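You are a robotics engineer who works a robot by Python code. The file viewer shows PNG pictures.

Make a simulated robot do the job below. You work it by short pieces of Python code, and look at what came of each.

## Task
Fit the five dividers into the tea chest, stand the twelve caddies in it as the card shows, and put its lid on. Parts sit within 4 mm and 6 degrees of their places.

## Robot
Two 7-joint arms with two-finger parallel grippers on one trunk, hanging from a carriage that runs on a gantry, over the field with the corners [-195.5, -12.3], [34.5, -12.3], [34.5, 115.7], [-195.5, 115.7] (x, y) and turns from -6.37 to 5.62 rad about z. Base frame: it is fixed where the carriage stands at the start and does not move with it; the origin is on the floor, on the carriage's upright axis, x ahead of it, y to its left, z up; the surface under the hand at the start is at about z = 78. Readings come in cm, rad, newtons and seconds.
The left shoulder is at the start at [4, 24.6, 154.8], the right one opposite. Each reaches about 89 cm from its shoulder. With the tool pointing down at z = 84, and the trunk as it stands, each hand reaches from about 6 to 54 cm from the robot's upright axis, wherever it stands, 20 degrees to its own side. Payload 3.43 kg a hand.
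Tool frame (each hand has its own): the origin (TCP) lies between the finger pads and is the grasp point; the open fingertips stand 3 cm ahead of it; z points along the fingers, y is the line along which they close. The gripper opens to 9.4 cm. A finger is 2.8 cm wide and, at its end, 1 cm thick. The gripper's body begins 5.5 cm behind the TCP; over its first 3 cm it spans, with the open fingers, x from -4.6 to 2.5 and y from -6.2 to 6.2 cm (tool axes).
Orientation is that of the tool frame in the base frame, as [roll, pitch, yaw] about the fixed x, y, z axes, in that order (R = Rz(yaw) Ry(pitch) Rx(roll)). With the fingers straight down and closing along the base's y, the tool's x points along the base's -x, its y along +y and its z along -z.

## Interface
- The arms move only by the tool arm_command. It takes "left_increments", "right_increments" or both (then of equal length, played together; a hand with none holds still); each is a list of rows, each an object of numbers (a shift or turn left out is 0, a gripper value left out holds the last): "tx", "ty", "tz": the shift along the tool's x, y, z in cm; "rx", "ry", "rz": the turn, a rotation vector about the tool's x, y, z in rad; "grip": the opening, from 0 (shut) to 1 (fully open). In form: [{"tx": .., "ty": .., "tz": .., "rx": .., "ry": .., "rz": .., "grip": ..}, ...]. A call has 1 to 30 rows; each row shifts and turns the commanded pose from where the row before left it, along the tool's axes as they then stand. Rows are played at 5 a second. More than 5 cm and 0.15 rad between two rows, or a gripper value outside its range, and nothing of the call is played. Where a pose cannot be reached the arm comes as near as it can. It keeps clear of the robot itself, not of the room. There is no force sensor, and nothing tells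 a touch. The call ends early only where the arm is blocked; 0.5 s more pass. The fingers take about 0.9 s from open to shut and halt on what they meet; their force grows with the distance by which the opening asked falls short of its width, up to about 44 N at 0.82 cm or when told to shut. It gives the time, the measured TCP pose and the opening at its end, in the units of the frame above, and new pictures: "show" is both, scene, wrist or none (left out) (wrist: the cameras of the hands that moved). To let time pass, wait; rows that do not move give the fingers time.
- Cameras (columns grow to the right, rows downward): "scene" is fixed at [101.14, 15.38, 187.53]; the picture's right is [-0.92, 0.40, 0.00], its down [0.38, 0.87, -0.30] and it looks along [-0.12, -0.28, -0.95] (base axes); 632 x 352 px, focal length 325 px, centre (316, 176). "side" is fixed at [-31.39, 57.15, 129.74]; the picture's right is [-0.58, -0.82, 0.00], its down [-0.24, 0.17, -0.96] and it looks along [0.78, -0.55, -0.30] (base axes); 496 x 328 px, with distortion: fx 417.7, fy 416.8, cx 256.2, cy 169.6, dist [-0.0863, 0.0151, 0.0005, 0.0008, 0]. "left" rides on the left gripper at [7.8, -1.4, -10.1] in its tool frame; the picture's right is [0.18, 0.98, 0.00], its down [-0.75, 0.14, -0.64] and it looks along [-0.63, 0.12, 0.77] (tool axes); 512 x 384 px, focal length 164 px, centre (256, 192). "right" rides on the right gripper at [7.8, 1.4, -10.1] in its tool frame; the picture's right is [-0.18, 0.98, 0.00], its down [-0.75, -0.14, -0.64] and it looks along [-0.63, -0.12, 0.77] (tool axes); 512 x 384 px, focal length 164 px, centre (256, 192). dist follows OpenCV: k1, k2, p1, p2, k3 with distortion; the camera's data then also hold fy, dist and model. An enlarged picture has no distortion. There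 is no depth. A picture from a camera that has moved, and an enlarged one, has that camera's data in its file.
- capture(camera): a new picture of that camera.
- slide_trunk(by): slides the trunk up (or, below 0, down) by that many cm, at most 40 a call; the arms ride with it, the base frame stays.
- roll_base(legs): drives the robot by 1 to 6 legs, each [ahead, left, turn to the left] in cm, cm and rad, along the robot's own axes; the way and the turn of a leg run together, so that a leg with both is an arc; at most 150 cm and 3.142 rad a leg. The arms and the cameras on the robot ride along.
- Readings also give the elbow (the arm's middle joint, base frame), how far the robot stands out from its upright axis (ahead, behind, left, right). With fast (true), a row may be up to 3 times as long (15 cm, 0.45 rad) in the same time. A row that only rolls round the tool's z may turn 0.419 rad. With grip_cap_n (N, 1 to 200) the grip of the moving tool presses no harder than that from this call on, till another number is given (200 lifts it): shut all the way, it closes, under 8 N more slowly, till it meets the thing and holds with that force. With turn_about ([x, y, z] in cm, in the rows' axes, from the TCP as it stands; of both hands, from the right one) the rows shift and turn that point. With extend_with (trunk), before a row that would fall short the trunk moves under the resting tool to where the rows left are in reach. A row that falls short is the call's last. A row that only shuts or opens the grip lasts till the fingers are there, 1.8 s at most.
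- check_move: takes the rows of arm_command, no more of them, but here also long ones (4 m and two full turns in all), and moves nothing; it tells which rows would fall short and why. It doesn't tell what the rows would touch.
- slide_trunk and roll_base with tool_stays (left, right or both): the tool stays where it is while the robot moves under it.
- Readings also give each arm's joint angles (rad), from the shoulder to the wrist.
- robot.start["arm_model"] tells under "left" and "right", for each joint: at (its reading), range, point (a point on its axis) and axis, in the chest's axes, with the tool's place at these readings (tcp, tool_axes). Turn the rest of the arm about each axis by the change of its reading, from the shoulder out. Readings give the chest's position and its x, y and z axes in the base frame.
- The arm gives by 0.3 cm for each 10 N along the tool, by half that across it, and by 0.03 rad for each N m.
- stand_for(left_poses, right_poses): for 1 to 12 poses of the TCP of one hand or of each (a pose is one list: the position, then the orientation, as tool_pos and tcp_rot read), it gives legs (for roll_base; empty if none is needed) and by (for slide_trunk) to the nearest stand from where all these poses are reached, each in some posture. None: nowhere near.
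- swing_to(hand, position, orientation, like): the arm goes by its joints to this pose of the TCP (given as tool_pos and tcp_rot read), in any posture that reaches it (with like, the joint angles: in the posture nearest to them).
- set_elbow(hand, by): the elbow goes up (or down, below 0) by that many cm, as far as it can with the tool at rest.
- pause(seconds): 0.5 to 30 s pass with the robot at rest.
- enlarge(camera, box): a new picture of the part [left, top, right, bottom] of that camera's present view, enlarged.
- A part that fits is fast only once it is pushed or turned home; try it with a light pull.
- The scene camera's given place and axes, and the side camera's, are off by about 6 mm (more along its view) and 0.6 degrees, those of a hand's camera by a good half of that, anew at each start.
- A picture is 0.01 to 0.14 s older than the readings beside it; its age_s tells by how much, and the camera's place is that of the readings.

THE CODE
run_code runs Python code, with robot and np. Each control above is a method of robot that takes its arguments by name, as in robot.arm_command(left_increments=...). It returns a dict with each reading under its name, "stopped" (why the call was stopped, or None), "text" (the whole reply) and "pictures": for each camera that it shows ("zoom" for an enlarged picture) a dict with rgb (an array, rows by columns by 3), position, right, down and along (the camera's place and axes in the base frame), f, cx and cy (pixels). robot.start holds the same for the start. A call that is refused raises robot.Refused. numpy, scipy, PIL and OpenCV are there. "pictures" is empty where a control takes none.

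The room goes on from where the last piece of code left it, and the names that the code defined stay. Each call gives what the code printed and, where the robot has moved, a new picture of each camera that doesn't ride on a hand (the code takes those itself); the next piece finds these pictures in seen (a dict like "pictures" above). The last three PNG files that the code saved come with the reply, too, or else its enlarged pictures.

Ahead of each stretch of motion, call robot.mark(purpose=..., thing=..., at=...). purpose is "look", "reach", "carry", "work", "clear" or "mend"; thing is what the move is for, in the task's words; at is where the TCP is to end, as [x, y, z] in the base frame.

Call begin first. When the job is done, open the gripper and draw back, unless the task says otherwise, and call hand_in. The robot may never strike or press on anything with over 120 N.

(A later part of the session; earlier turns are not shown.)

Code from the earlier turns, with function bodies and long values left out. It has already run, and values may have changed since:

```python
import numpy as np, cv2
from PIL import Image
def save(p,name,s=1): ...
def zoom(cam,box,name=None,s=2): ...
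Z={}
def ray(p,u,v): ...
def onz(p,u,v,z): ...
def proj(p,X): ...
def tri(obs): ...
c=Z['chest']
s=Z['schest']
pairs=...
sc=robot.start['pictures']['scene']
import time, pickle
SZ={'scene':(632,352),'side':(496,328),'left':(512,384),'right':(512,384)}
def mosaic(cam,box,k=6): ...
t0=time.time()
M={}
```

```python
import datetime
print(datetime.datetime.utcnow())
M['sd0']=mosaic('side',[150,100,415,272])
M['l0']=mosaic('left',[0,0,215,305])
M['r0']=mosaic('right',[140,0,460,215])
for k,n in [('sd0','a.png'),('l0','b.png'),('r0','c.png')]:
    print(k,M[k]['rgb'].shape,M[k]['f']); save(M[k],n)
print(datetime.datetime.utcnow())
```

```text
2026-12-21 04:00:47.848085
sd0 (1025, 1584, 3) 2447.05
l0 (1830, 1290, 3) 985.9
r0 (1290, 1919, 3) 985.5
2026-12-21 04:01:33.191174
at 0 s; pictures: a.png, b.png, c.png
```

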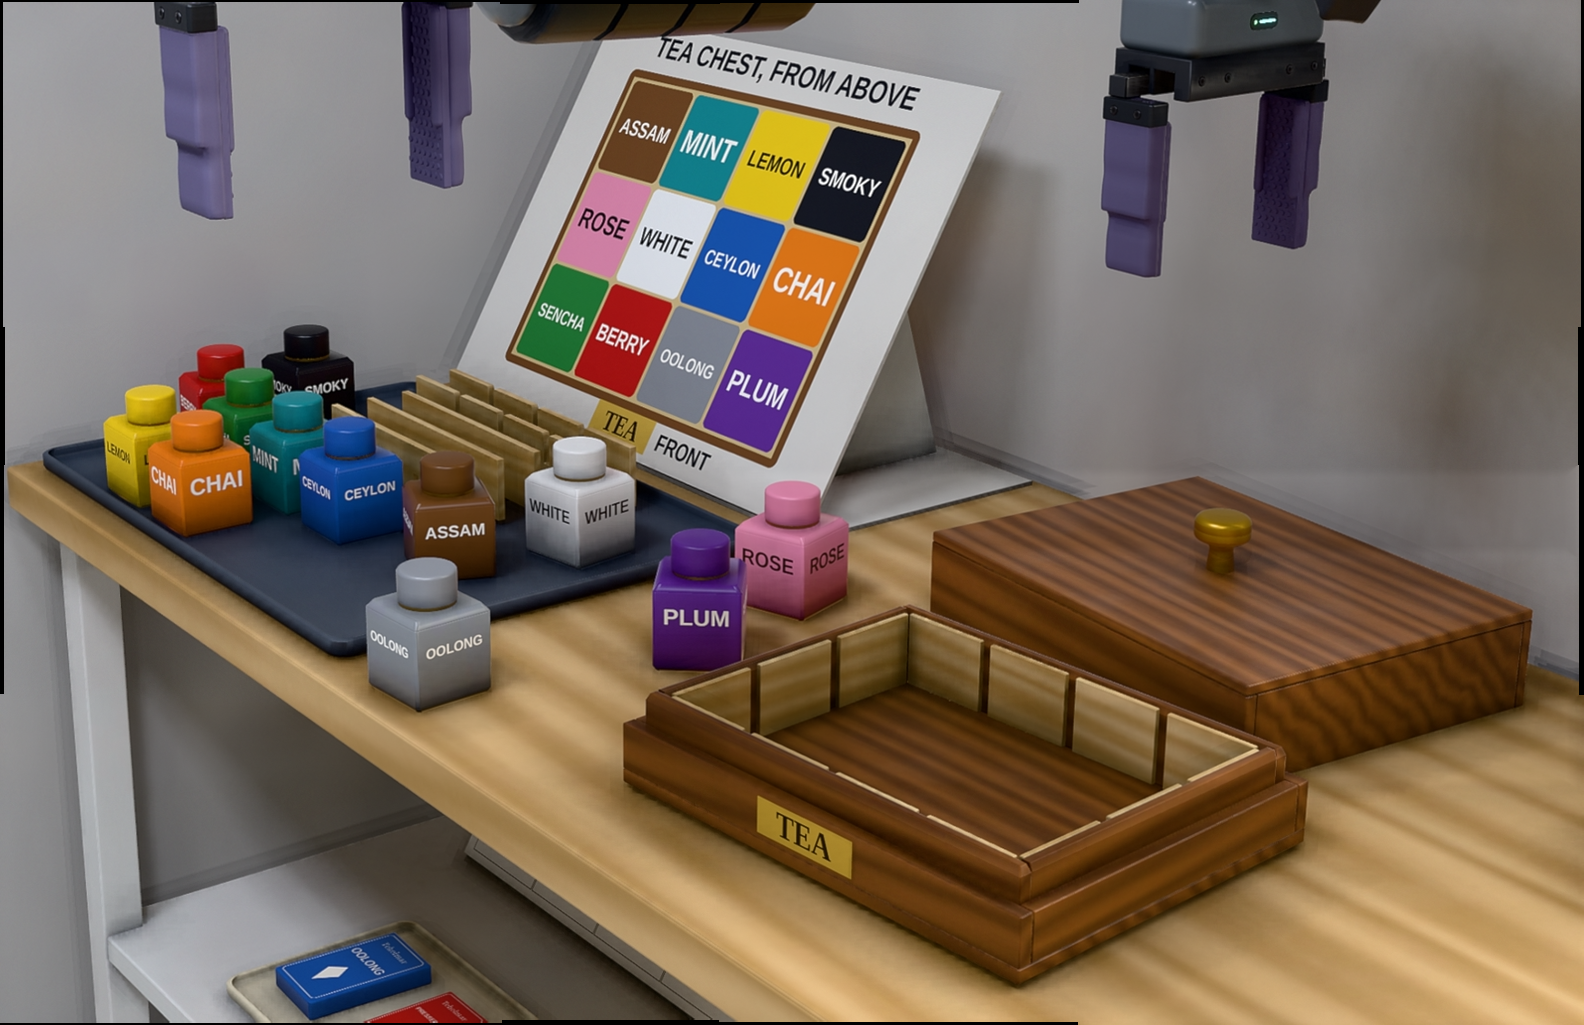

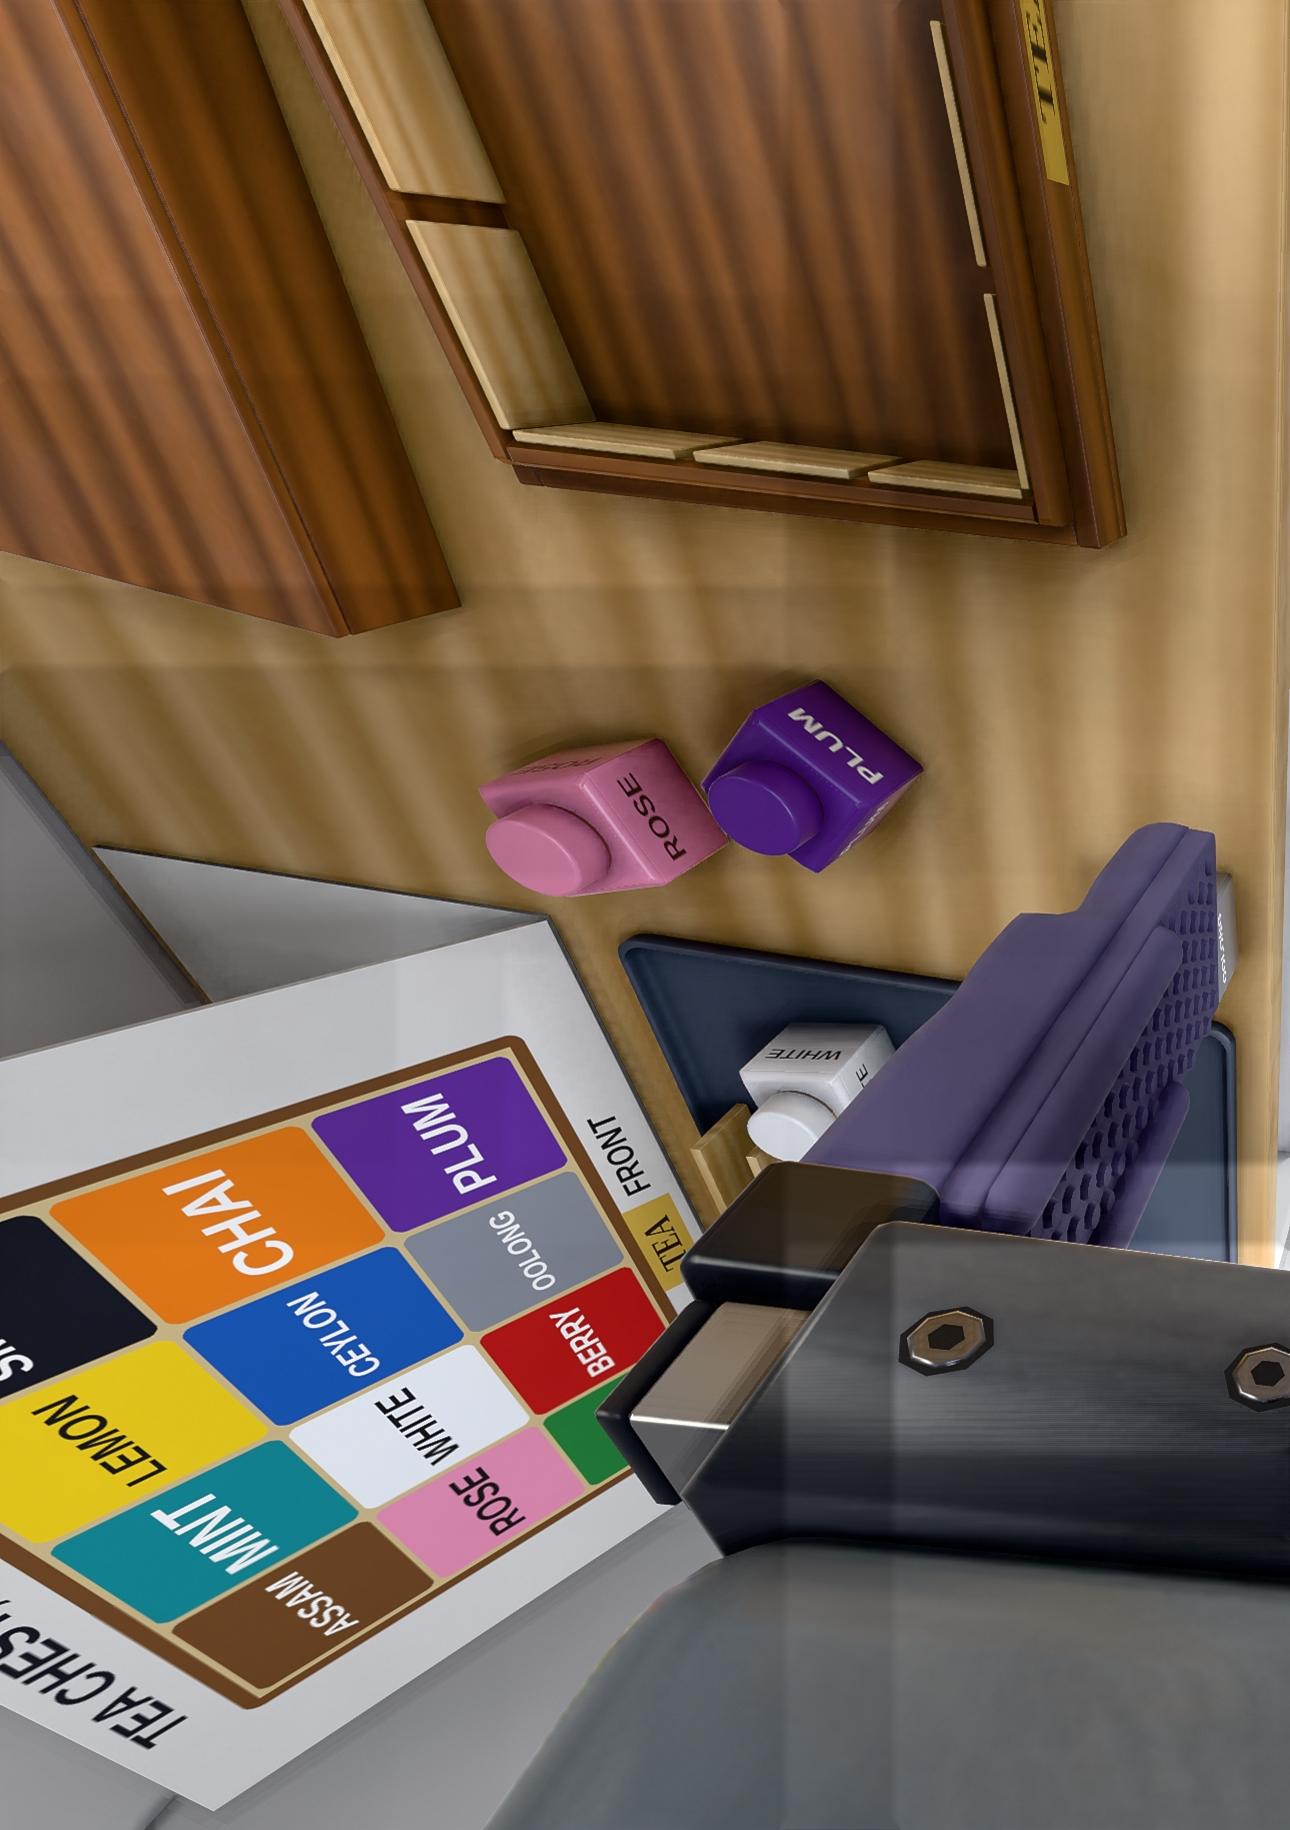

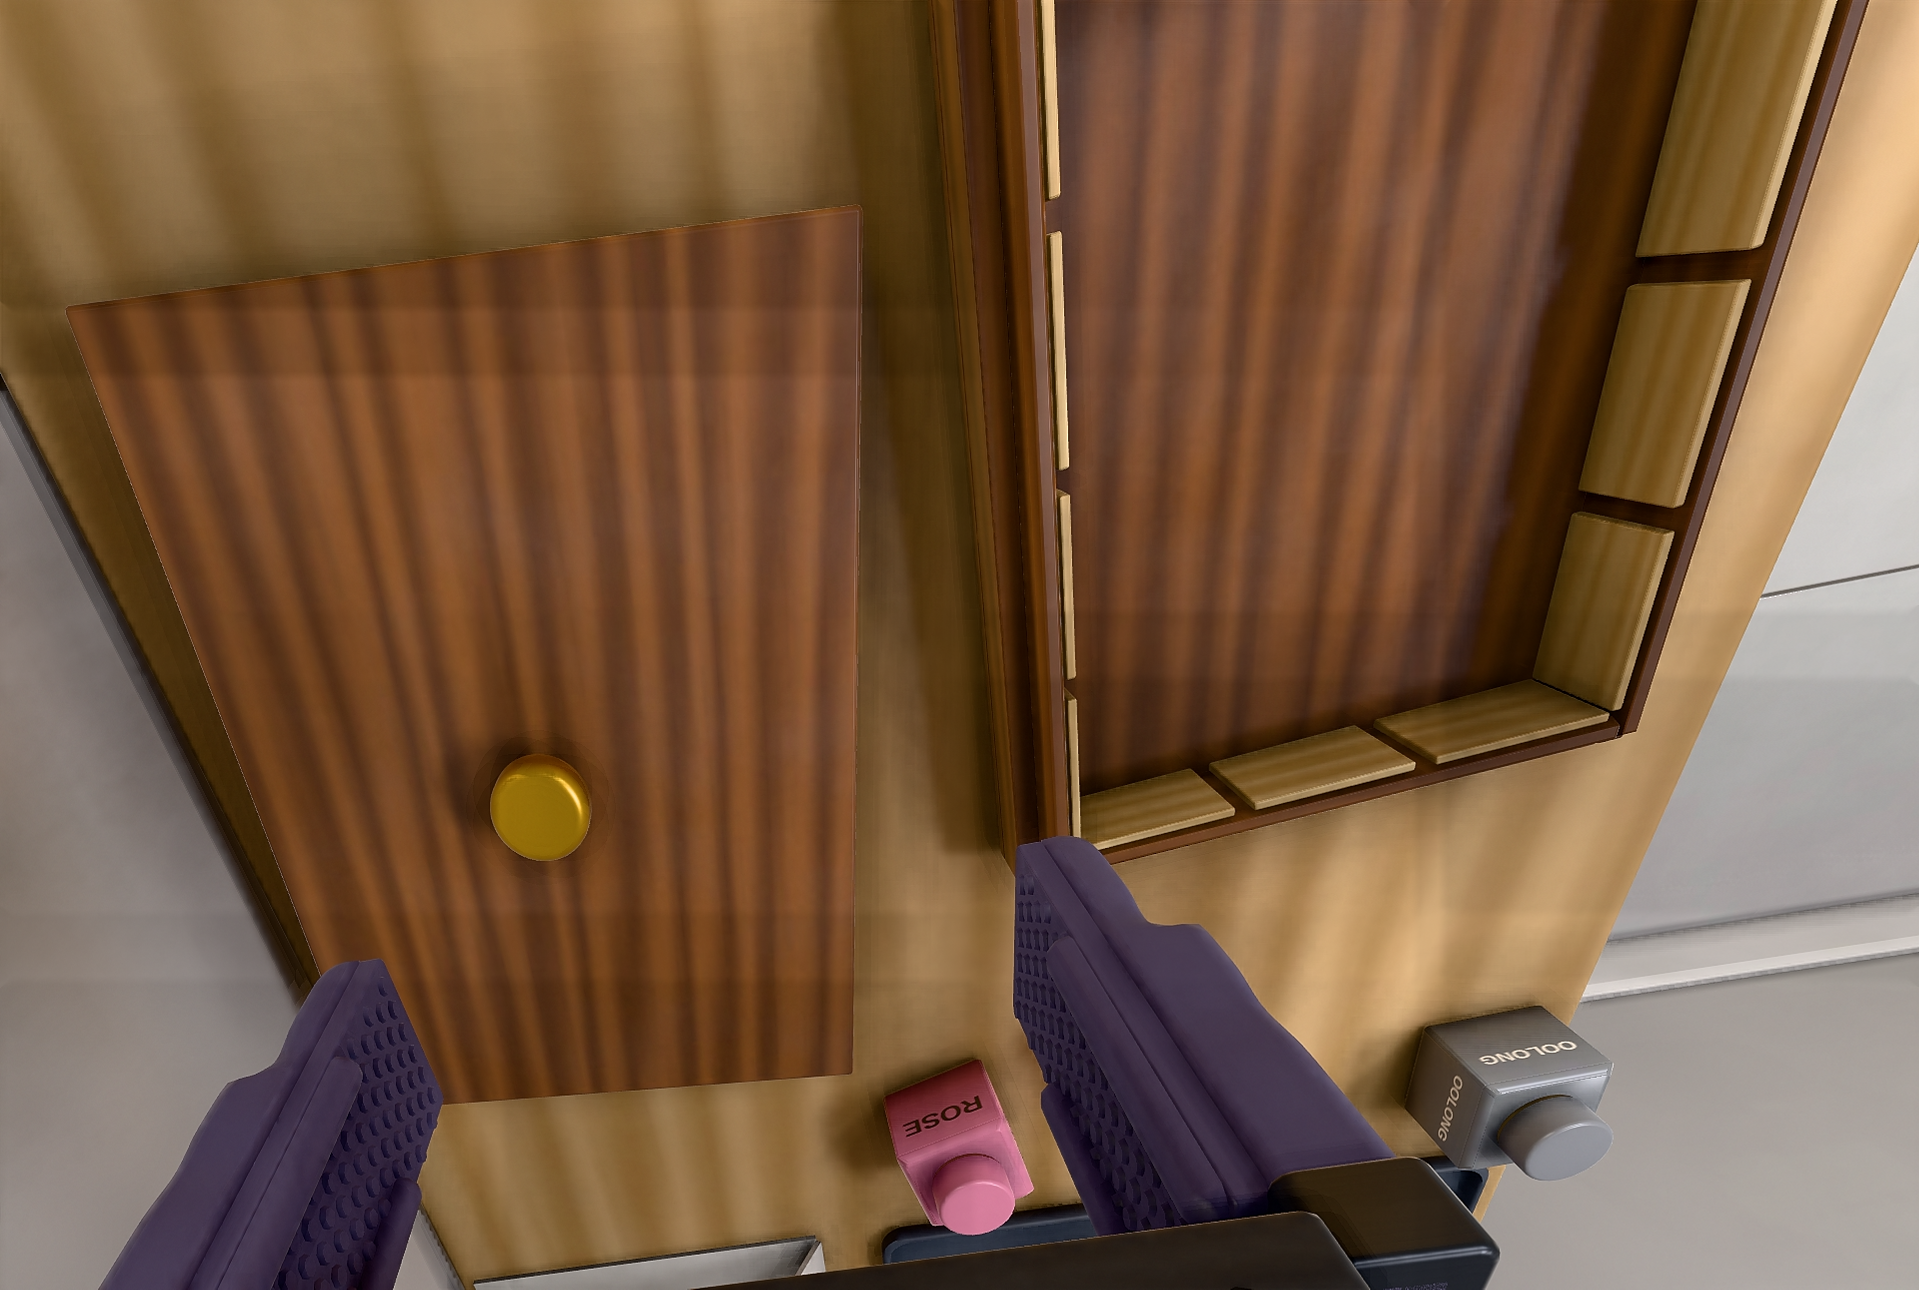

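```python
from PIL import ImageDraw
def crop(p,box,s=3,grid=50,name=None,gamma=1.0,segs=None,pts=None):
    rgb=p['rgb'] if isinstance(p,dict) else p
    l,t,r,b=[int(v) for v in box]
    im=Image.fromarray(rgb).crop((l,t,r,b)).resize((int((r-l)*s),int((b-t)*s)),Image.BICUBIC)
    if gamma!=1: im=Image.fromarray((255*(np.array(im)/255.)**gamma).astype(np.uint8))
    d=ImageDraw.Draw(im)
    if grid:
        for x in range((l//grid+1)*grid,r,grid):
            d.line([((x-l)*s,0),((x-l)*s,8)],fill=(0,255,255)); d.text(((x-l)*s+2,8),str(x),fill=(0,255,255))
        for y in range((t//grid+1)*grid,b,grid):
            d.line([(0,(y-t)*s),(8,(y-t)*s)],fill=(0,255,255)); d.text((10,(y-t)*s-5),str(y),fill=(0,255,255))
    if segs is not None:
        for a,b_ in segs: d.line([((a[0]-l)*s,(a[1]-t)*s),((b_[0]-l)*s,(b_[1]-t)*s)],fill=(0,255,0),width=1)
    if pts is not None:
        for a in pts:
            x,y=(a[0]-l)*s,(a[1]-t)*s; d.ellipse([x-1.5,y-1.5,x+1.5,y+1.5],fill=(255,0,255))
    if name: im.save(name)
    return im
crop(M['sd0'],[900,600,1330,1000],3,name='a.png',gamma=0.7)
crop(M['r0'],[1330,200,1860,850],2,name='b.png',gamma=0.7)
crop(M['sc0'],[200,590,630,940],3,name='c.png',gamma=0.6);
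```

```text
at 0 s; pictures: a.png, b.png, c.png
```

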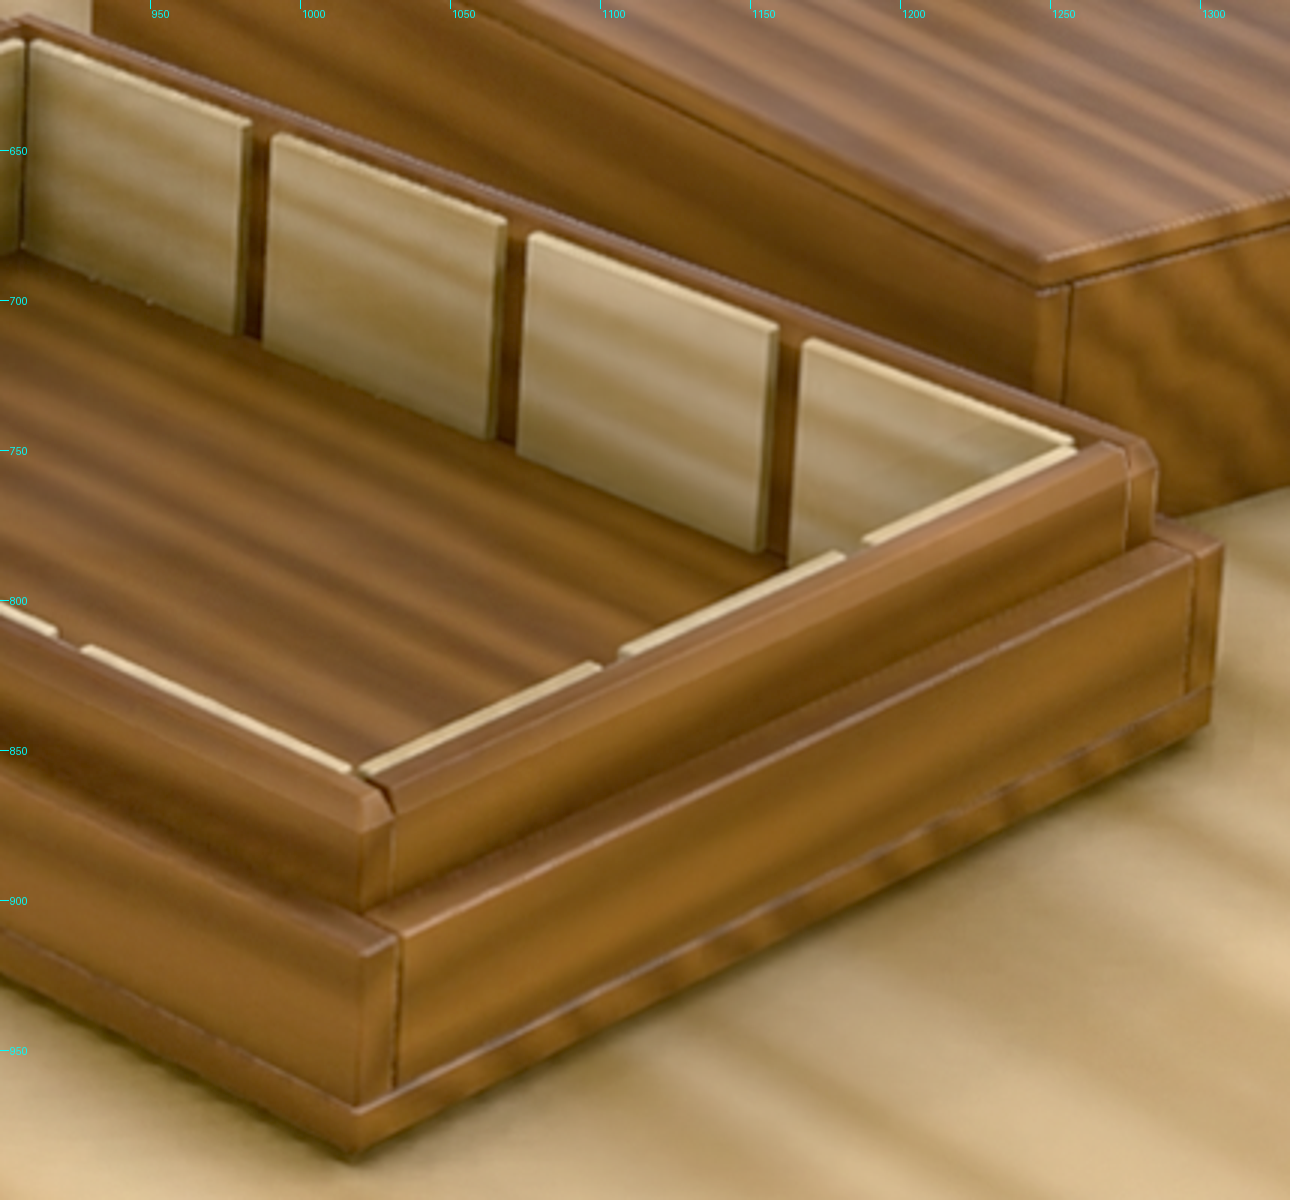

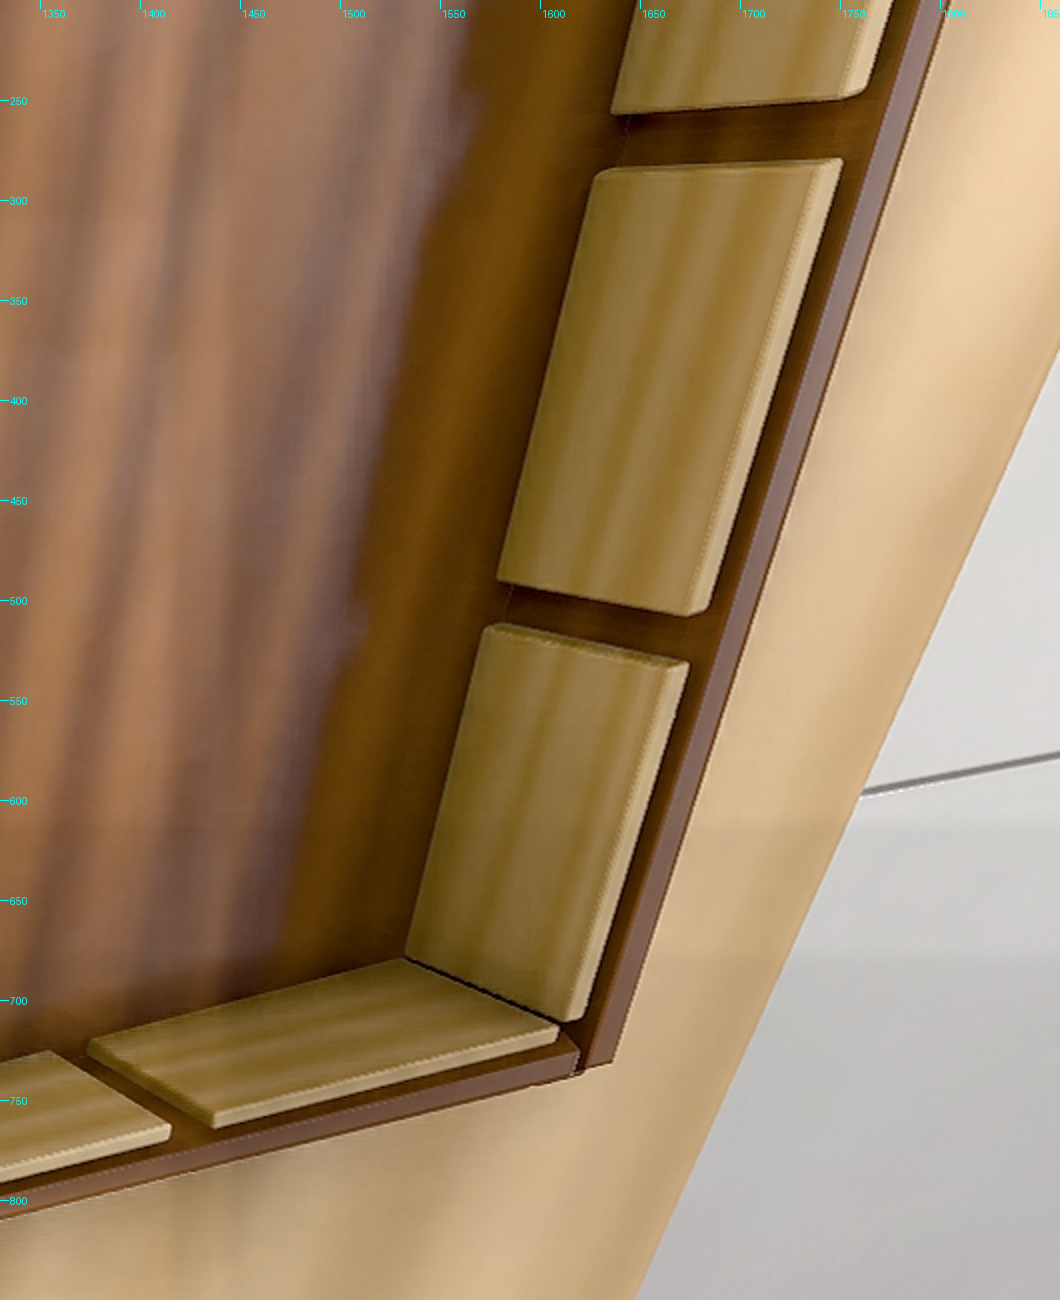

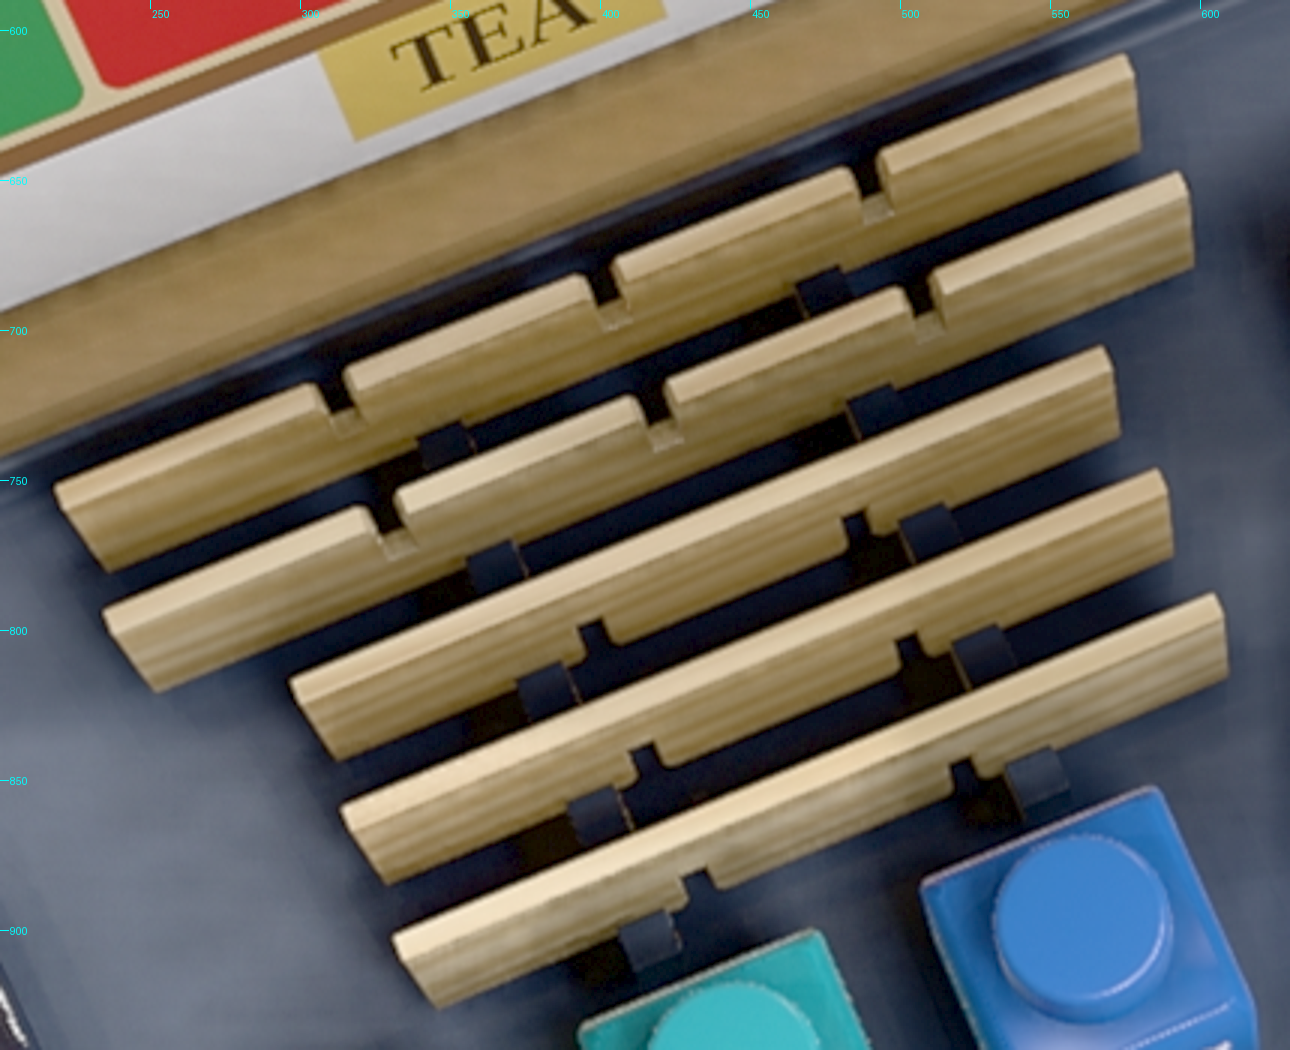

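```python
from scipy.optimize import least_squares
from scipy.spatial.transform import Rotation as Rot
PT={
'g00':dict(sc0=(138,417),sd0=(657,187),l0=(367,1518)),'g01':dict(sc0=(272,368),sd0=(720,205),l0=(279,1434)),'g02':dict(sc0=(406,318),sd0=(791,225),l0=(170,1333)),
'g10':dict(sc0=(188,524),sd0=(611,283),l0=(538,1423)),'g11':dict(sc0=(316,477),sd0=(675,303),l0=(472,1341)),'g12':dict(sc0=(441,428),sd0=(742,326),l0=(398,1239)),
'cTR':dict(sc0=(580,31),sd0=(1000,91)),'cBR':dict(sc0=(690,497),l0=(549,920)),
'L1':dict(sc0=(812,143),sd0=(1197,477)),'L2':dict(sc0=(1181,42),sd0=(1532,609),r0=(66,307)),'L3':dict(sc0=(1302,293),sd0=(1248,686),r0=(861,205)),'L4':dict(sc0=(919,407),sd0=(933,534),r0=(853,1073),l0=(338,637)),
'knob':dict(sc0=(1062,189),sd0=(1223,517),r0=(540,812)),
'rose':dict(sc0=(851,503),sd0=(792,490),l0=(533,856),r0=(975,1205)),'plum':dict(sc0=(974,612),sd0=(701,539),l0=(750,814)),
'oolong':dict(sc0=(1015,863),sd0=(427,567),r0=(1566,1146)),'white':dict(sc0=(688,669),sd0=(580,445),l0=(783,1132)),
'assam':dict(sc0=(711,805),sd0=(447,459)),'ceylon':dict(sc0=(560,895),sd0=(349,424)),'mint':dict(sc0=(443,944),sd0=(297,398)),
'sencha':dict(sc0=(325,994),sd0=(249,375)),'berry':dict(sc0=(204,1026),sd0=(220,351)),'smoky':dict(sc0=(137,915),sd0=(306,331)),
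'chai':dict(sc0=(494,1064),sd0=(197,417)),'lemon':dict(sc0=(373,1117),sd0=(149,392)),
'nB+':dict(sc0=(1101,482),sd0=(909,614),l0=(513,430)),'nB-':dict(sc0=(1394,328),sd0=(1256,748)),'nF-':dict(sc0=(1553,539),sd0=(1019,856)),'nF+':dict(sc0=(1252,704),sd0=(674,694),l0=(1021,490),r0=(1609,712)),
'd0+':dict(sc0=(220,755),sd0=(452,371)),'d1+':dict(sc0=(236,795),sd0=(418,377)),'d2+':dict(sc0=(298,819),sd0=(403,393)),'d3+':dict(sc0=(315,860),sd0=(370,399)),'d4+':dict(sc0=(332,904),sd0=(334,406)),
'd4-':dict(sc0=(606,791),sd0=(501,458)),'d0-':dict(sc0=(576,611),sd0=(634,446)),
'plF+b':dict(sc0=(1223,765),sd0=(624,782)),'plF-t':dict(sc0=(1583,560),sd0=(1021,917)),'plF+t':dict(sc0=(1229,747),sd0=(624,727),l0=(1100,547)),
'lidF+b':dict(sc0=(911,446),l0=(461,606)),'roseb':dict(sc0=(843,595),l0=(728,843)),
}
def camR(p):
    R=np.stack([p['right'],p['down'],p['along']],1); U,_,V=np.linalg.svd(R); return U@V
def adj(p,d):
    R=camR(p); q=dict(p); q['position']=p['position']+R@d[:3]; R2=R@Rot.from_rotvec(d[3:]).as_matrix()
    q['right'],q['down'],q['along']=R2.T; return q
views=['sc0','sd0','l0','r0']; names=list(PT)
X0=np.array([tri([(M[v],*uv) for v,uv in PT[n].items()])[0] for n in names])
sig={'sc0':[.5,.5,.9,.008,.008,.008],'sd0':[.5,.5,.9,.008,.008,.008],'l0':[.25,.25,.4,.005,.005,.005],'r0':[.25,.25,.4,.005,.005,.005]}
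groups=[['assam','ceylon','mint','sencha','berry','smoky','chai','lemon','white'],['rose','plum','oolong'],['L1','L2','L3','L4'],['nB+','nB-','nF-','nF+'],['g00','g01','g02'],['g10','g11','g12']]
def res(x):
    C={v:adj(M[v],x[6*i:6*i+6]) for i,v in enumerate(views)}; X=x[24:].reshape(-1,3); r=[]
    for n,P in zip(names,X):
        for v,uv in PT[n].items(): r+=list((proj(C[v],P)[0]-uv)/1.5)
    for i,v in enumerate(views): r+=list(x[6*i:6*i+6]/sig[v])
    for g in groups:
        z=np.array([X[names.index(n),2] for n in g]); r+=list((z-z.mean())/0.03)
    return np.array(r)
s=least_squares(res,np.r_[np.zeros(24),X0.ravel()],loss='soft_l1')
np.set_printoptions(precision=3)
print(s.x[:24].reshape(4,6)); D0={v:s.x[6*i:6*i+6] for i,v in enumerate(views)}
C0={v:adj(M[v],D0[v]) for v in views}
P0=dict(zip(names,s.x[24:].reshape(-1,3)))
for n in names: print(n,P0[n],[round(float(np.linalg.norm(proj(C0[v],P0[n])[0]-uv)),1) for v,uv in PT[n].items()])
```

```text
[[ 0.02  -0.322  0.096  0.004  0.004 -0.001]
 [ 0.056  0.621 -0.085  0.005 -0.003 -0.   ]
 [-0.008  0.102  0.226  0.003  0.004  0.   ]
 [ 0.025  0.003 -0.311 -0.001  0.001  0.002]]
g00 [106.549 -41.525  94.288] [0.2, 1.7, 1.1]
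g01 [ 98.953 -41.467  94.285] [0.7, 0.5, 0.3]
g02 [ 91.272 -41.427  94.292] [0.5, 1.5, 1.1]
g10 [106.575 -37.796  87.954] [2.2, 2.2, 0.4]
g11 [ 98.976 -37.808  87.964] [0.7, 0.6, 1.5]
g12 [ 91.369 -37.735  87.953] [1.4, 0.8, 1.3]
cTR [ 78.109 -47.258 104.355] [0.1, 0.1]
cBR [ 78.094 -32.417  78.296] [0.2, 0.1]
L1 [ 62.234 -49.521  83.21 ] [0.6, 0.5]
L2 [ 37.448 -47.148  83.218] [3.1, 1.5, 0.5]
L3 [ 39.253 -27.865  83.206] [0.3, 0.7, 0.2]
L4 [ 64.031 -30.174  83.202] [2.1, 2.1, 0.9, 1.0]
knob [ 50.708 -38.674  86.138] [1.8, 1.0, 1.0]
rose [ 70.892 -25.717  84.586] [2.7, 1.8, 1.1, 1.0]
plum [ 67.454 -16.696  84.594] [1.8, 1.1, 1.8]
oolong [72.033 -2.374 84.597] [0.9, 1.3, 0.8]
white [ 83.847 -19.854  84.988] [1.3, 0.8, 3.4]
assam [ 86.021 -11.971  84.998] [0.8, 1.1]
ceylon [ 95.564 -10.642  84.994] [0.1, 0.3]
mint [102.375 -10.652  84.995] [0.1, 0.4]
sencha [109.128 -10.644  84.99 ] [0.1, 0.5]
berry [115.597 -11.636  84.99 ] [0.6, 0.9]
smoky [116.878 -18.805  84.991] [1.0, 1.4]
chai [102.279  -3.616  84.994] [0.9, 1.1]
lemon [109.126  -3.553  84.992] [0.3, 0.4]
nB+ [ 56.332 -21.636  82.719] [1.4, 1.0, 0.7]
nB- [ 34.998 -23.669  82.712] [0.2, 0.2]
nF- [33.508 -7.672 82.707] [0.6, 0.7]
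nF+ [55.01  -5.79  82.721] [3.5, 0.6, 0.5, 0.6]
d0+ [109.952 -26.56   82.42 ] [0.0, 0.0]
d1+ [109.941 -23.901  82.449] [0.8, 1.0]
d2+ [107.239 -21.177  82.413] [1.1, 1.3]
d3+ [107.191 -18.571  82.441] [0.7, 0.8]
d4+ [107.212 -15.844  82.414] [0.5, 0.6]
d4- [ 90.615 -15.989  83.102] [6.9, 34.6]
d0- [ 87.999 -26.575  82.62 ] [1.0, 1.1]
plF+b [56.298 -3.867 78.176] [1.3, 0.9]
plF-t [31.654 -6.115 81.199] [0.0, 0.0]
plF+t [56.63  -4.047 80.858] [4.5, 0.2, 1.1]
lidF+b [ 64.007 -30.156  77.969] [1.3, 0.4]
roseb [ 72.302 -22.61   78.434] [0.9, 0.5]
at 0 s; pictures: none, as the robot has not moved
```

```python
src=r'''
import numpy as np, cv2
from scipy.optimize import least_squares
from scipy.spatial.transform import Rotation as Rot
from scipy.ndimage import map_coordinates, gaussian_filter1d
def Rz(a):
    c,s=np.cos(a),np.sin(a); return np.array([[c,-s,0],[s,c,0],[0,0,1.]])
def rv(v):
    v=np.asarray(v,float); t=np.sqrt(v@v)
    K=np.array([[0,-v[2],v[1]],[v[2],0,-v[0]],[-v[1],v[0],0]])
    if t<1e-9: return np.eye(3)+K
    return np.eye(3)+np.sin(t)/t*K+(1-np.cos(t))/t/t*K@K
def camR(p):
    R=np.stack([p['right'],p['down'],p['along']],1); U,_,V=np.linalg.svd(R); return U@V
def prim(name,o,R,lo,hi,r=0.05,kind='box',use=True,pol=0,skip=()):
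    lo=np.array(lo,float);hi=np.array(hi,float)
    return dict(name=name,c=o+R@((lo+hi)/2),R=R,h=np.abs(hi-lo)/2,r=r,kind=kind,use=use,pol=pol,skip=skip)
def hit(prims,o,X,skip=None,shrink=0.03,back=0.12):
    D=X-o; L=np.linalg.norm(D,axis=1); D=D/L[:,None]; out=np.zeros(len(X),bool)
    for j,p in enumerate(prims):
        if j==skip: continue
        ol=p['R'].T@(o-p['c']); dl=D@p['R']; h=p['h']-shrink
        dl=np.where(np.abs(dl)<1e-9,1e-9,dl)
        t1=(-h-ol)/dl;t2=(h-ol)/dl
        lo=np.minimum(t1,t2);hi=np.maximum(t1,t2)
        if p['kind']=='cyl':
            a=dl[:,0]**2+dl[:,1]**2;b=dl[:,0]*ol[0]+dl[:,1]*ol[1];c=ol[0]**2+ol[1]**2-h[0]**2
            disc=b*b-a*c; ok=disc>0; sq=np.sqrt(np.maximum(disc,0))
            tn=np.maximum((-b-sq)/a,lo[:,2]);tf=np.minimum((-b+sq)/a,hi[:,2])
            out|=ok&(tn<tf)&(tn<L-back)&(tf>0)
        else:
            tn=lo.max(1);tf=hi.min(1); out|=(tn<tf)&(tn<L-back)&(tf>0)
    return out
def sil(p,o,f,step=5,margin=0.25):
    ol=p['R'].T@(o-p['c']); h=p['h']; dist=np.linalg.norm(ol); ds=max(step*dist/f,0.08)
    U=[];E=[];N=[]
    if p['kind']=='box':
        for k in range(3):
            i,j=[a for a in range(3) if a!=k]
            for si in(-1,1):
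                for sj in(-1,1):
                    if (si*ol[i]>h[i])!=(sj*ol[j]>h[j]):
                        if (i,si) in p['skip'] or (j,sj) in p['skip']: continue
                        m=min(margin+p['r'],h[k]*0.7); n=max(1,int(2*(h[k]-m)/ds))
                        for t in (np.arange(n)+.5)/n*2-1:
                            u=np.zeros(3);u[i]=si;u[j]=sj;nn=u.copy();u[k]=t*(h[k]-m)/max(h[k]-p['r'],1e-3);e=np.zeros(3);e[k]=1
                            U.append(u);E.append(e);N.append(nn)
    else:
        n=max(16,int(2*np.pi*h[0]/ds))
        for a in np.arange(n)*2*np.pi/n:
            c,s=np.cos(a),np.sin(a); front=(c*ol[0]+s*ol[1])>h[0]
            for sz in(-1,1):
                if (2,sz) in p['skip']: continue
                if front!=(sz*ol[2]>h[2]): U.append([c,s,sz]);E.append([-s,c,0]);N.append([c,s,sz])
        dd=np.hypot(ol[0],ol[1])
        if dd>h[0]*1.3:
            for sg in(-1,1):
                a=np.arctan2(ol[1],ol[0])+sg*np.arccos(h[0]/dd); m=min(margin+p['r'],h[2]*.7); n=max(1,int(2*(h[2]-m)/ds*dd/dist))
                for t in (np.arange(n)+.5)/n*2-1:
                    U.append([np.cos(a),np.sin(a),t*(h[2]-m)/max(h[2]-p['r'],1e-3)]);E.append([0,0,1]);N.append([np.cos(a),np.sin(a),0])
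    return np.array(U,float).reshape(-1,3),np.array(E,float).reshape(-1,3),np.array(N,float).reshape(-1,3)
def pj(o,R,v,X):
    Y=(X-o)@R; return np.stack([v['cx']+v['f']*Y[:,0]/Y[:,2],v['cy']+v['f']*Y[:,1]/Y[:,2]],1),Y[:,2]
def feat(v):
    if 'lab' not in v:
        g=(v['rgb'].astype(np.float32)/255)
        v['lab']=cv2.GaussianBlur(cv2.cvtColor(g,cv2.COLOR_RGB2Lab),(0,0),0.8)
    return v['lab']
def sample(v,o,R,prims,occ=(),W=6,thr=1.5,step=5,only=None,search=True):
    lab=feat(v);H,Wd=lab.shape[:2]; out=[]; allp=list(prims)+list(occ)
    for i,p in enumerate(prims):
        if not p['use'] or (only is not None and not only(p['name'])): continue
        U,E,N=sil(p,o,v['f'],step)
        if not len(U): continue
        Q=p['c']+(U*(p['h']-p['r']))@p['R'].T; e=E@p['R'].T
        n=np.cross(Q-o,e); n/=np.linalg.norm(n,axis=1)[:,None]; sg=np.sign((n*(N@p['R'].T)).sum(1)); n*=sg[:,None]
        S=Q+n*p['r']; uv,z=pj(o,R,v,S)
        ok=(z>2)&(uv[:,0]>W+6)&(uv[:,0]<Wd-W-6)&(uv[:,1]>W+6)&(uv[:,1]<H-W-6)
        if not ok.any(): continue
        U,E,sg,S,uv,z,n,e=[a[ok] for a in (U,E,sg,S,uv,z,n,e)]
        px=(z/v['f'])[:,None]
        ok=~(hit(allp,o,S,i)|hit(allp,o,S+n*px*2,i)|hit(allp,o,S-n*px*2,i))
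        if 'mask' in v: ok&=v['mask'][uv[:,1].astype(int),uv[:,0].astype(int)]
        if not ok.any(): continue
        U,E,sg,S,uv,z,n,e=[a[ok] for a in (U,E,sg,S,uv,z,n,e)]
        t=pj(o,R,v,S+0.01*e)[0]-uv; t/=np.linalg.norm(t,axis=1)[:,None]+1e-12
        m=np.stack([-t[:,1],t[:,0]],1); dn=pj(o,R,v,S+0.01*n)[0]-uv; sc=(m*dn).sum(1)/0.01; m*=np.sign(sc)[:,None]; sc=np.abs(sc)
        if not search:
            out.append(dict(i=i,name=p['name'],uv0=uv)); continue
        ss=np.arange(-W-1,W+1.01,0.5)
        prof=0
        for a in(-1.5,0,1.5):
            G=uv[:,None,:]+m[:,None,:]*ss[None,:,None]+a*t[:,None,:]-0.5
            prof=prof+np.stack([map_coordinates(lab[...,c],[G[...,1],G[...,0]],order=1) for c in range(3)],-1)/3
        g=(prof[:,2:]-prof[:,:-2]); s2=ss[1:-1]
        mag=np.linalg.norm(g,axis=2)
        if p['pol']: mag=np.maximum(-p['pol']*g[...,0],0)
        pk=np.zeros_like(mag); pk[:,1:-1]=np.where((mag[:,1:-1]>=mag[:,2:])&(mag[:,1:-1]>=mag[:,:-2]),mag[:,1:-1],0)
        k=np.argmax(pk*np.exp(-0.5*(s2/W/0.9)**2),1); r=np.arange(len(k)); k=np.clip(k,1,len(s2)-2)
        a,b,c=mag[r,k-1],mag[r,k],mag[r,k+1]; off=s2[k]+0.5*np.clip(0.5*(a-c)/np.minimum(a-2*b+c,-1e-6),-1,1)
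        ok=pk[r,k]>thr
        if ok.any(): out.append(dict(i=i,name=p['name'],U=U[ok],E=E[ok],sg=sg[ok],uv=(uv+m*off[:,None])[ok],uv0=uv[ok],sc=sc[ok],off=off[ok],mag=b[ok]))
    return out
def pack(v,S):
    if not S: return None
    d={k:np.concatenate([s[k] for s in S]) for k in('U','E','sg','uv','sc','mag')}
    d['i']=np.concatenate([np.full(len(s['sg']),s['i']) for s in S])
    d['d']=np.c_[(d['uv'][:,0]-v['cx'])/v['f'],(d['uv'][:,1]-v['cy'])/v['f'],np.ones(len(d['i']))]
    return d
def parr(prims):
    return (np.array([p['c'] for p in prims]),np.array([p['R'] for p in prims]),np.array([p['h'] for p in prims]),np.array([p['r'] for p in prims]))
def resid(d,o,R,A):
    c,Rp,h,r=[a[d['i']] for a in A]
    Q=c+np.einsum('nij,nj->ni',Rp,d['U']*(h-r[:,None])); e=np.einsum('nij,nj->ni',Rp,d['E'])
    n=np.cross(d['d']@R.T,e); n*=(d['sg']/np.linalg.norm(n,axis=1))[:,None]
    return (((o-Q)*n).sum(1)-r)*d['sc']
'''
open('/workdir/ef.py','w').write(src); exec(src)
CAD=['assam','mint','lemon','smoky','rose','white','ceylon','chai','sencha','berry','oolong','plum']
ONT={'rose','plum','oolong'}
def m_chest(q):
    o=np.array([q['ch.x'],q['ch.y'],q['zt']]);R=Rz(q['ch.a']);P=[]
    Ao,Bo,Ho,Aw,Bw,Hl,tn,Hn,Hf,p,w,tl=[q['ch.'+k] for k in 'Ao Bo Ho Aw Bw Hl tn Hn Hf p w tl'.split()]
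    P.append(prim('ch.floor',o,R,[-Ao,-Bo,0],[Ao,Bo,Hf],use=False))
    for s in(-1,1):
        P.append(prim('ch.plx%d'%s,o,R,[s*Aw,-Bo,0],[s*Ao,Bo,Ho],r=0.08,skip=((0,-s),(2,-1))))
        P.append(prim('ch.ply%d'%s,o,R,[-Ao,s*Bw,0],[Ao,s*Bo,Ho],r=0.08,skip=((1,-s),(2,-1))))
        P.append(prim('ch.lipx%d'%s,o,R,[s*Aw,-Bw-tl,0],[s*(Aw+tl*.5),Bw+tl,Hl],use=False))
        P.append(prim('ch.lipy%d'%s,o,R,[-Aw-tl,s*Bw,0],[Aw+tl,s*(Bw+tl*.5),Hl],use=False))
        P.append(prim('ch.lip2x%d'%s,o,R,[s*Aw,-Bw-tl,0],[s*(Aw+tl),Bw+tl,Hl-.3],use=False))
        P.append(prim('ch.lip2y%d'%s,o,R,[-Aw-tl,s*Bw,0],[Aw+tl,s*(Bw+tl),Hl-.3],use=False))
        xs=[-(Aw-tn),-p-w/2,-p+w/2,-w/2,w/2,p-w/2,p+w/2,Aw-tn]
        for k in range(4): P.append(prim('ch.ny%d.%d'%(s,k),o,R,[xs[2*k],s*(Bw-tn),Hf],[xs[2*k+1],s*Bw,Hn],r=q['ch.rn'],pol=1,skip=((0,-1),) if k==0 else ((0,1),) if k==3 else ()))
        ys=[-(Bw-tn),-p/2-w/2,-p/2+w/2,p/2-w/2,p/2+w/2,Bw-tn]
        for k in range(3): P.append(prim('ch.nx%d.%d'%(s,k),o,R,[s*(Aw-tn),ys[2*k],Hf],[s*Aw,ys[2*k+1],Hn],r=q['ch.rn'],pol=1,skip=((1,-1),) if k==0 else ((1,1),) if k==2 else ()))
    return P
def div_prims(n,long,o,R,q):
    # origin: middle of the bottom edge
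    t,h,wn,p=q['d.t'],q['d.h'],q['d.wn'],q['ch.p'];P=[];r=q['d.r']
    if long:
        L=q['d.Ll']/2; xs=[-L,-p-wn/2,-p+wn/2,-wn/2,wn/2,p-wn/2,p+wn/2,L]
        for k in range(4): P.append(prim(n+'.t%d'%k,o,R,[xs[2*k],-t/2,h/2],[xs[2*k+1],t/2,h],r=r,pol=1,skip=((2,-1),)))
        P.append(prim(n+'.b',o,R,[-L,-t/2,0],[L,t/2,h/2],r=r,pol=1,skip=((2,1),(2,-1))))
    else:
        L=q['d.Ls']/2; xs=[-L,-p/2-wn/2,-p/2+wn/2,p/2-wn/2,p/2+wn/2,L]
        for k in range(3): P.append(prim(n+'.b%d'%k,o,R,[xs[2*k],-t/2,0],[xs[2*k+1],t/2,h/2],r=r,pol=1,skip=((2,1),(2,-1))))
        P.append(prim(n+'.t',o,R,[-L,-t/2,h/2],[L,t/2,h],r=r,pol=1,skip=((2,-1),)))
    return P
def m_div(q,i):
    n='d%d'%i; return div_prims(n,i<2,np.array([q[n+'.x'],q[n+'.y'],q['zt']+q['tt']]),Rz(q[n+'.a'])@rv([q[n+'.l'],0,0]),q)
def cad_prims(n,o,R,q):
    a=q['c.a'];rc=q['c.rc']
    return [prim(n+'.b',o,R,[-a,-a,0],[a,a,q['c.hb']],r=q['c.r']),prim(n+'.cap',o,R,[-rc,-rc,q['c.hb']],[rc,rc,q['c.hc']],r=q['c.r2'],kind='cyl',skip=((2,-1),))]
def m_cad(q,n): return cad_prims(n,np.array([q[n+'.x'],q[n+'.y'],q['zt']+(0 if n in ONT else q['tt'])]),Rz(q[n+'.a']),q)
def lid_prims(o,R,q,n='lid'):
    A,B,H,rk=q['lid.A'],q['lid.B'],q['lid.H'],q['lid.rk']
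    return [prim(n+'.b',o,R,[-A,-B,0],[A,B,H],r=0.1,skip=((2,-1),)),prim(n+'.k',o,R,[-rk,-rk,q['lid.Hk0']],[rk,rk,q['lid.Hk']],r=q['lid.r'],kind='cyl',pol=1)]
def m_lid(q): return lid_prims(np.array([q['lid.x'],q['lid.y'],q['zt']]),Rz(q['lid.a']),q)
def m_start(q):
    P=m_chest(q)+m_lid(q)
    for i in range(5): P+=m_div(q,i)
    for n in CAD: P+=m_cad(q,n)
    return P
q={'zt':78.1,'tt':0.4,'ch.x':44.96,'ch.y':-14.69,'ch.a':np.radians(5.2),'ch.Ao':12.45,'ch.Bo':9.7,'ch.Ho':2.9,'ch.Aw':11.0,'ch.Bw':8.25,'ch.Hl':5.0,'ch.tn':0.25,'ch.Hn':4.6,'ch.Hf':0.6,'ch.p':5.5,'ch.w':0.7,'ch.tl':0.6,'ch.rn':0.05,
'd.t':0.6,'d.h':3.95,'d.wn':0.75,'d.Ll':21.9,'d.Ls':16.4,'d.r':0.08,'c.a':2.2,'c.rc':1.45,'c.hb':4.8,'c.hc':6.5,'c.r':0.2,'c.r2':0.2,
'lid.x':50.74,'lid.y':-38.68,'lid.a':np.radians(-5.4),'lid.A':12.45,'lid.B':9.7,'lid.H':5.1,'lid.rk':1.3,'lid.Hk':8.05,'lid.Hk0':6.9,'lid.r':0.35}
for i,y in enumerate([-26.56,-23.9,-21.2,-18.55,-15.85]): q.update({'d%d.x'%i:99.0,'d%d.y'%i:y,'d%d.a'%i:0,'d%d.l'%i:0})
# caddy yaw from two top corners of one side in the scene mosaic
ce=dict(smoky=((95,904),(173,870)),berry=((162,999),(248,982)),sencha=((277,981),(359,949)),mint=((392,932),(470,900)),ceylon=((507,886),(585,853)),lemon=((322,1098),(405,1066)),chai=((440,1047),(520,1016)),assam=((665,779),(750,777)),white=((632,676),(701,632)),rose=((792,514),(850,469)),plum=((941,583),(1019,600)),oolong=((945,866),(1022,824)))
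for n in CAD:
    z=82.9+(0 if n in ONT else .4); a,b=[onz(C0['sc0'],*u,z) for u in ce[n]]; d=a-b
    q[n+'.x'],q[n+'.y']=P0[n][:2]; q[n+'.a']=(np.arctan2(d[1],d[0])+np.pi/4)%(np.pi/2)-np.pi/4
    print(n,np.degrees(q[n+'.a']).round(1),np.linalg.norm(d).round(2))
def over(v,o,R,prims,box=None,s=1,name='a.png',occ=(),gamma=0.8,S=None):
    pts=np.concatenate([x['uv0'] for x in sample(v,o,R,prims,occ,search=False)]) if S is None else np.concatenate([x['uv'] for x in S])
    H,W=v['rgb'].shape[:2]
    return crop(v,box or [0,0,W,H],s,name=name,pts=pts,gamma=gamma,grid=100)
P=m_start(q)
for v,n in [('sc0','a.png'),('sd0','b.png'),('r0','c.png')]: over(M[v],C0[v]['position'],camR(C0[v]),P,name=n)
```

```text
assam -22.2 4.78
mint -0.5 4.58
lemon -2.2 4.68
smoky 1.4 4.56
rose 16.3 4.57
white 10.7 4.79
ceylon 0.2 4.68
chai -2.1 4.58
sencha -1.5 4.71
berry -12.1 4.68
oolong 5.2 5.05
plum -37.0 4.61
at 0 s; pictures: a.png, b.png, c.png
```

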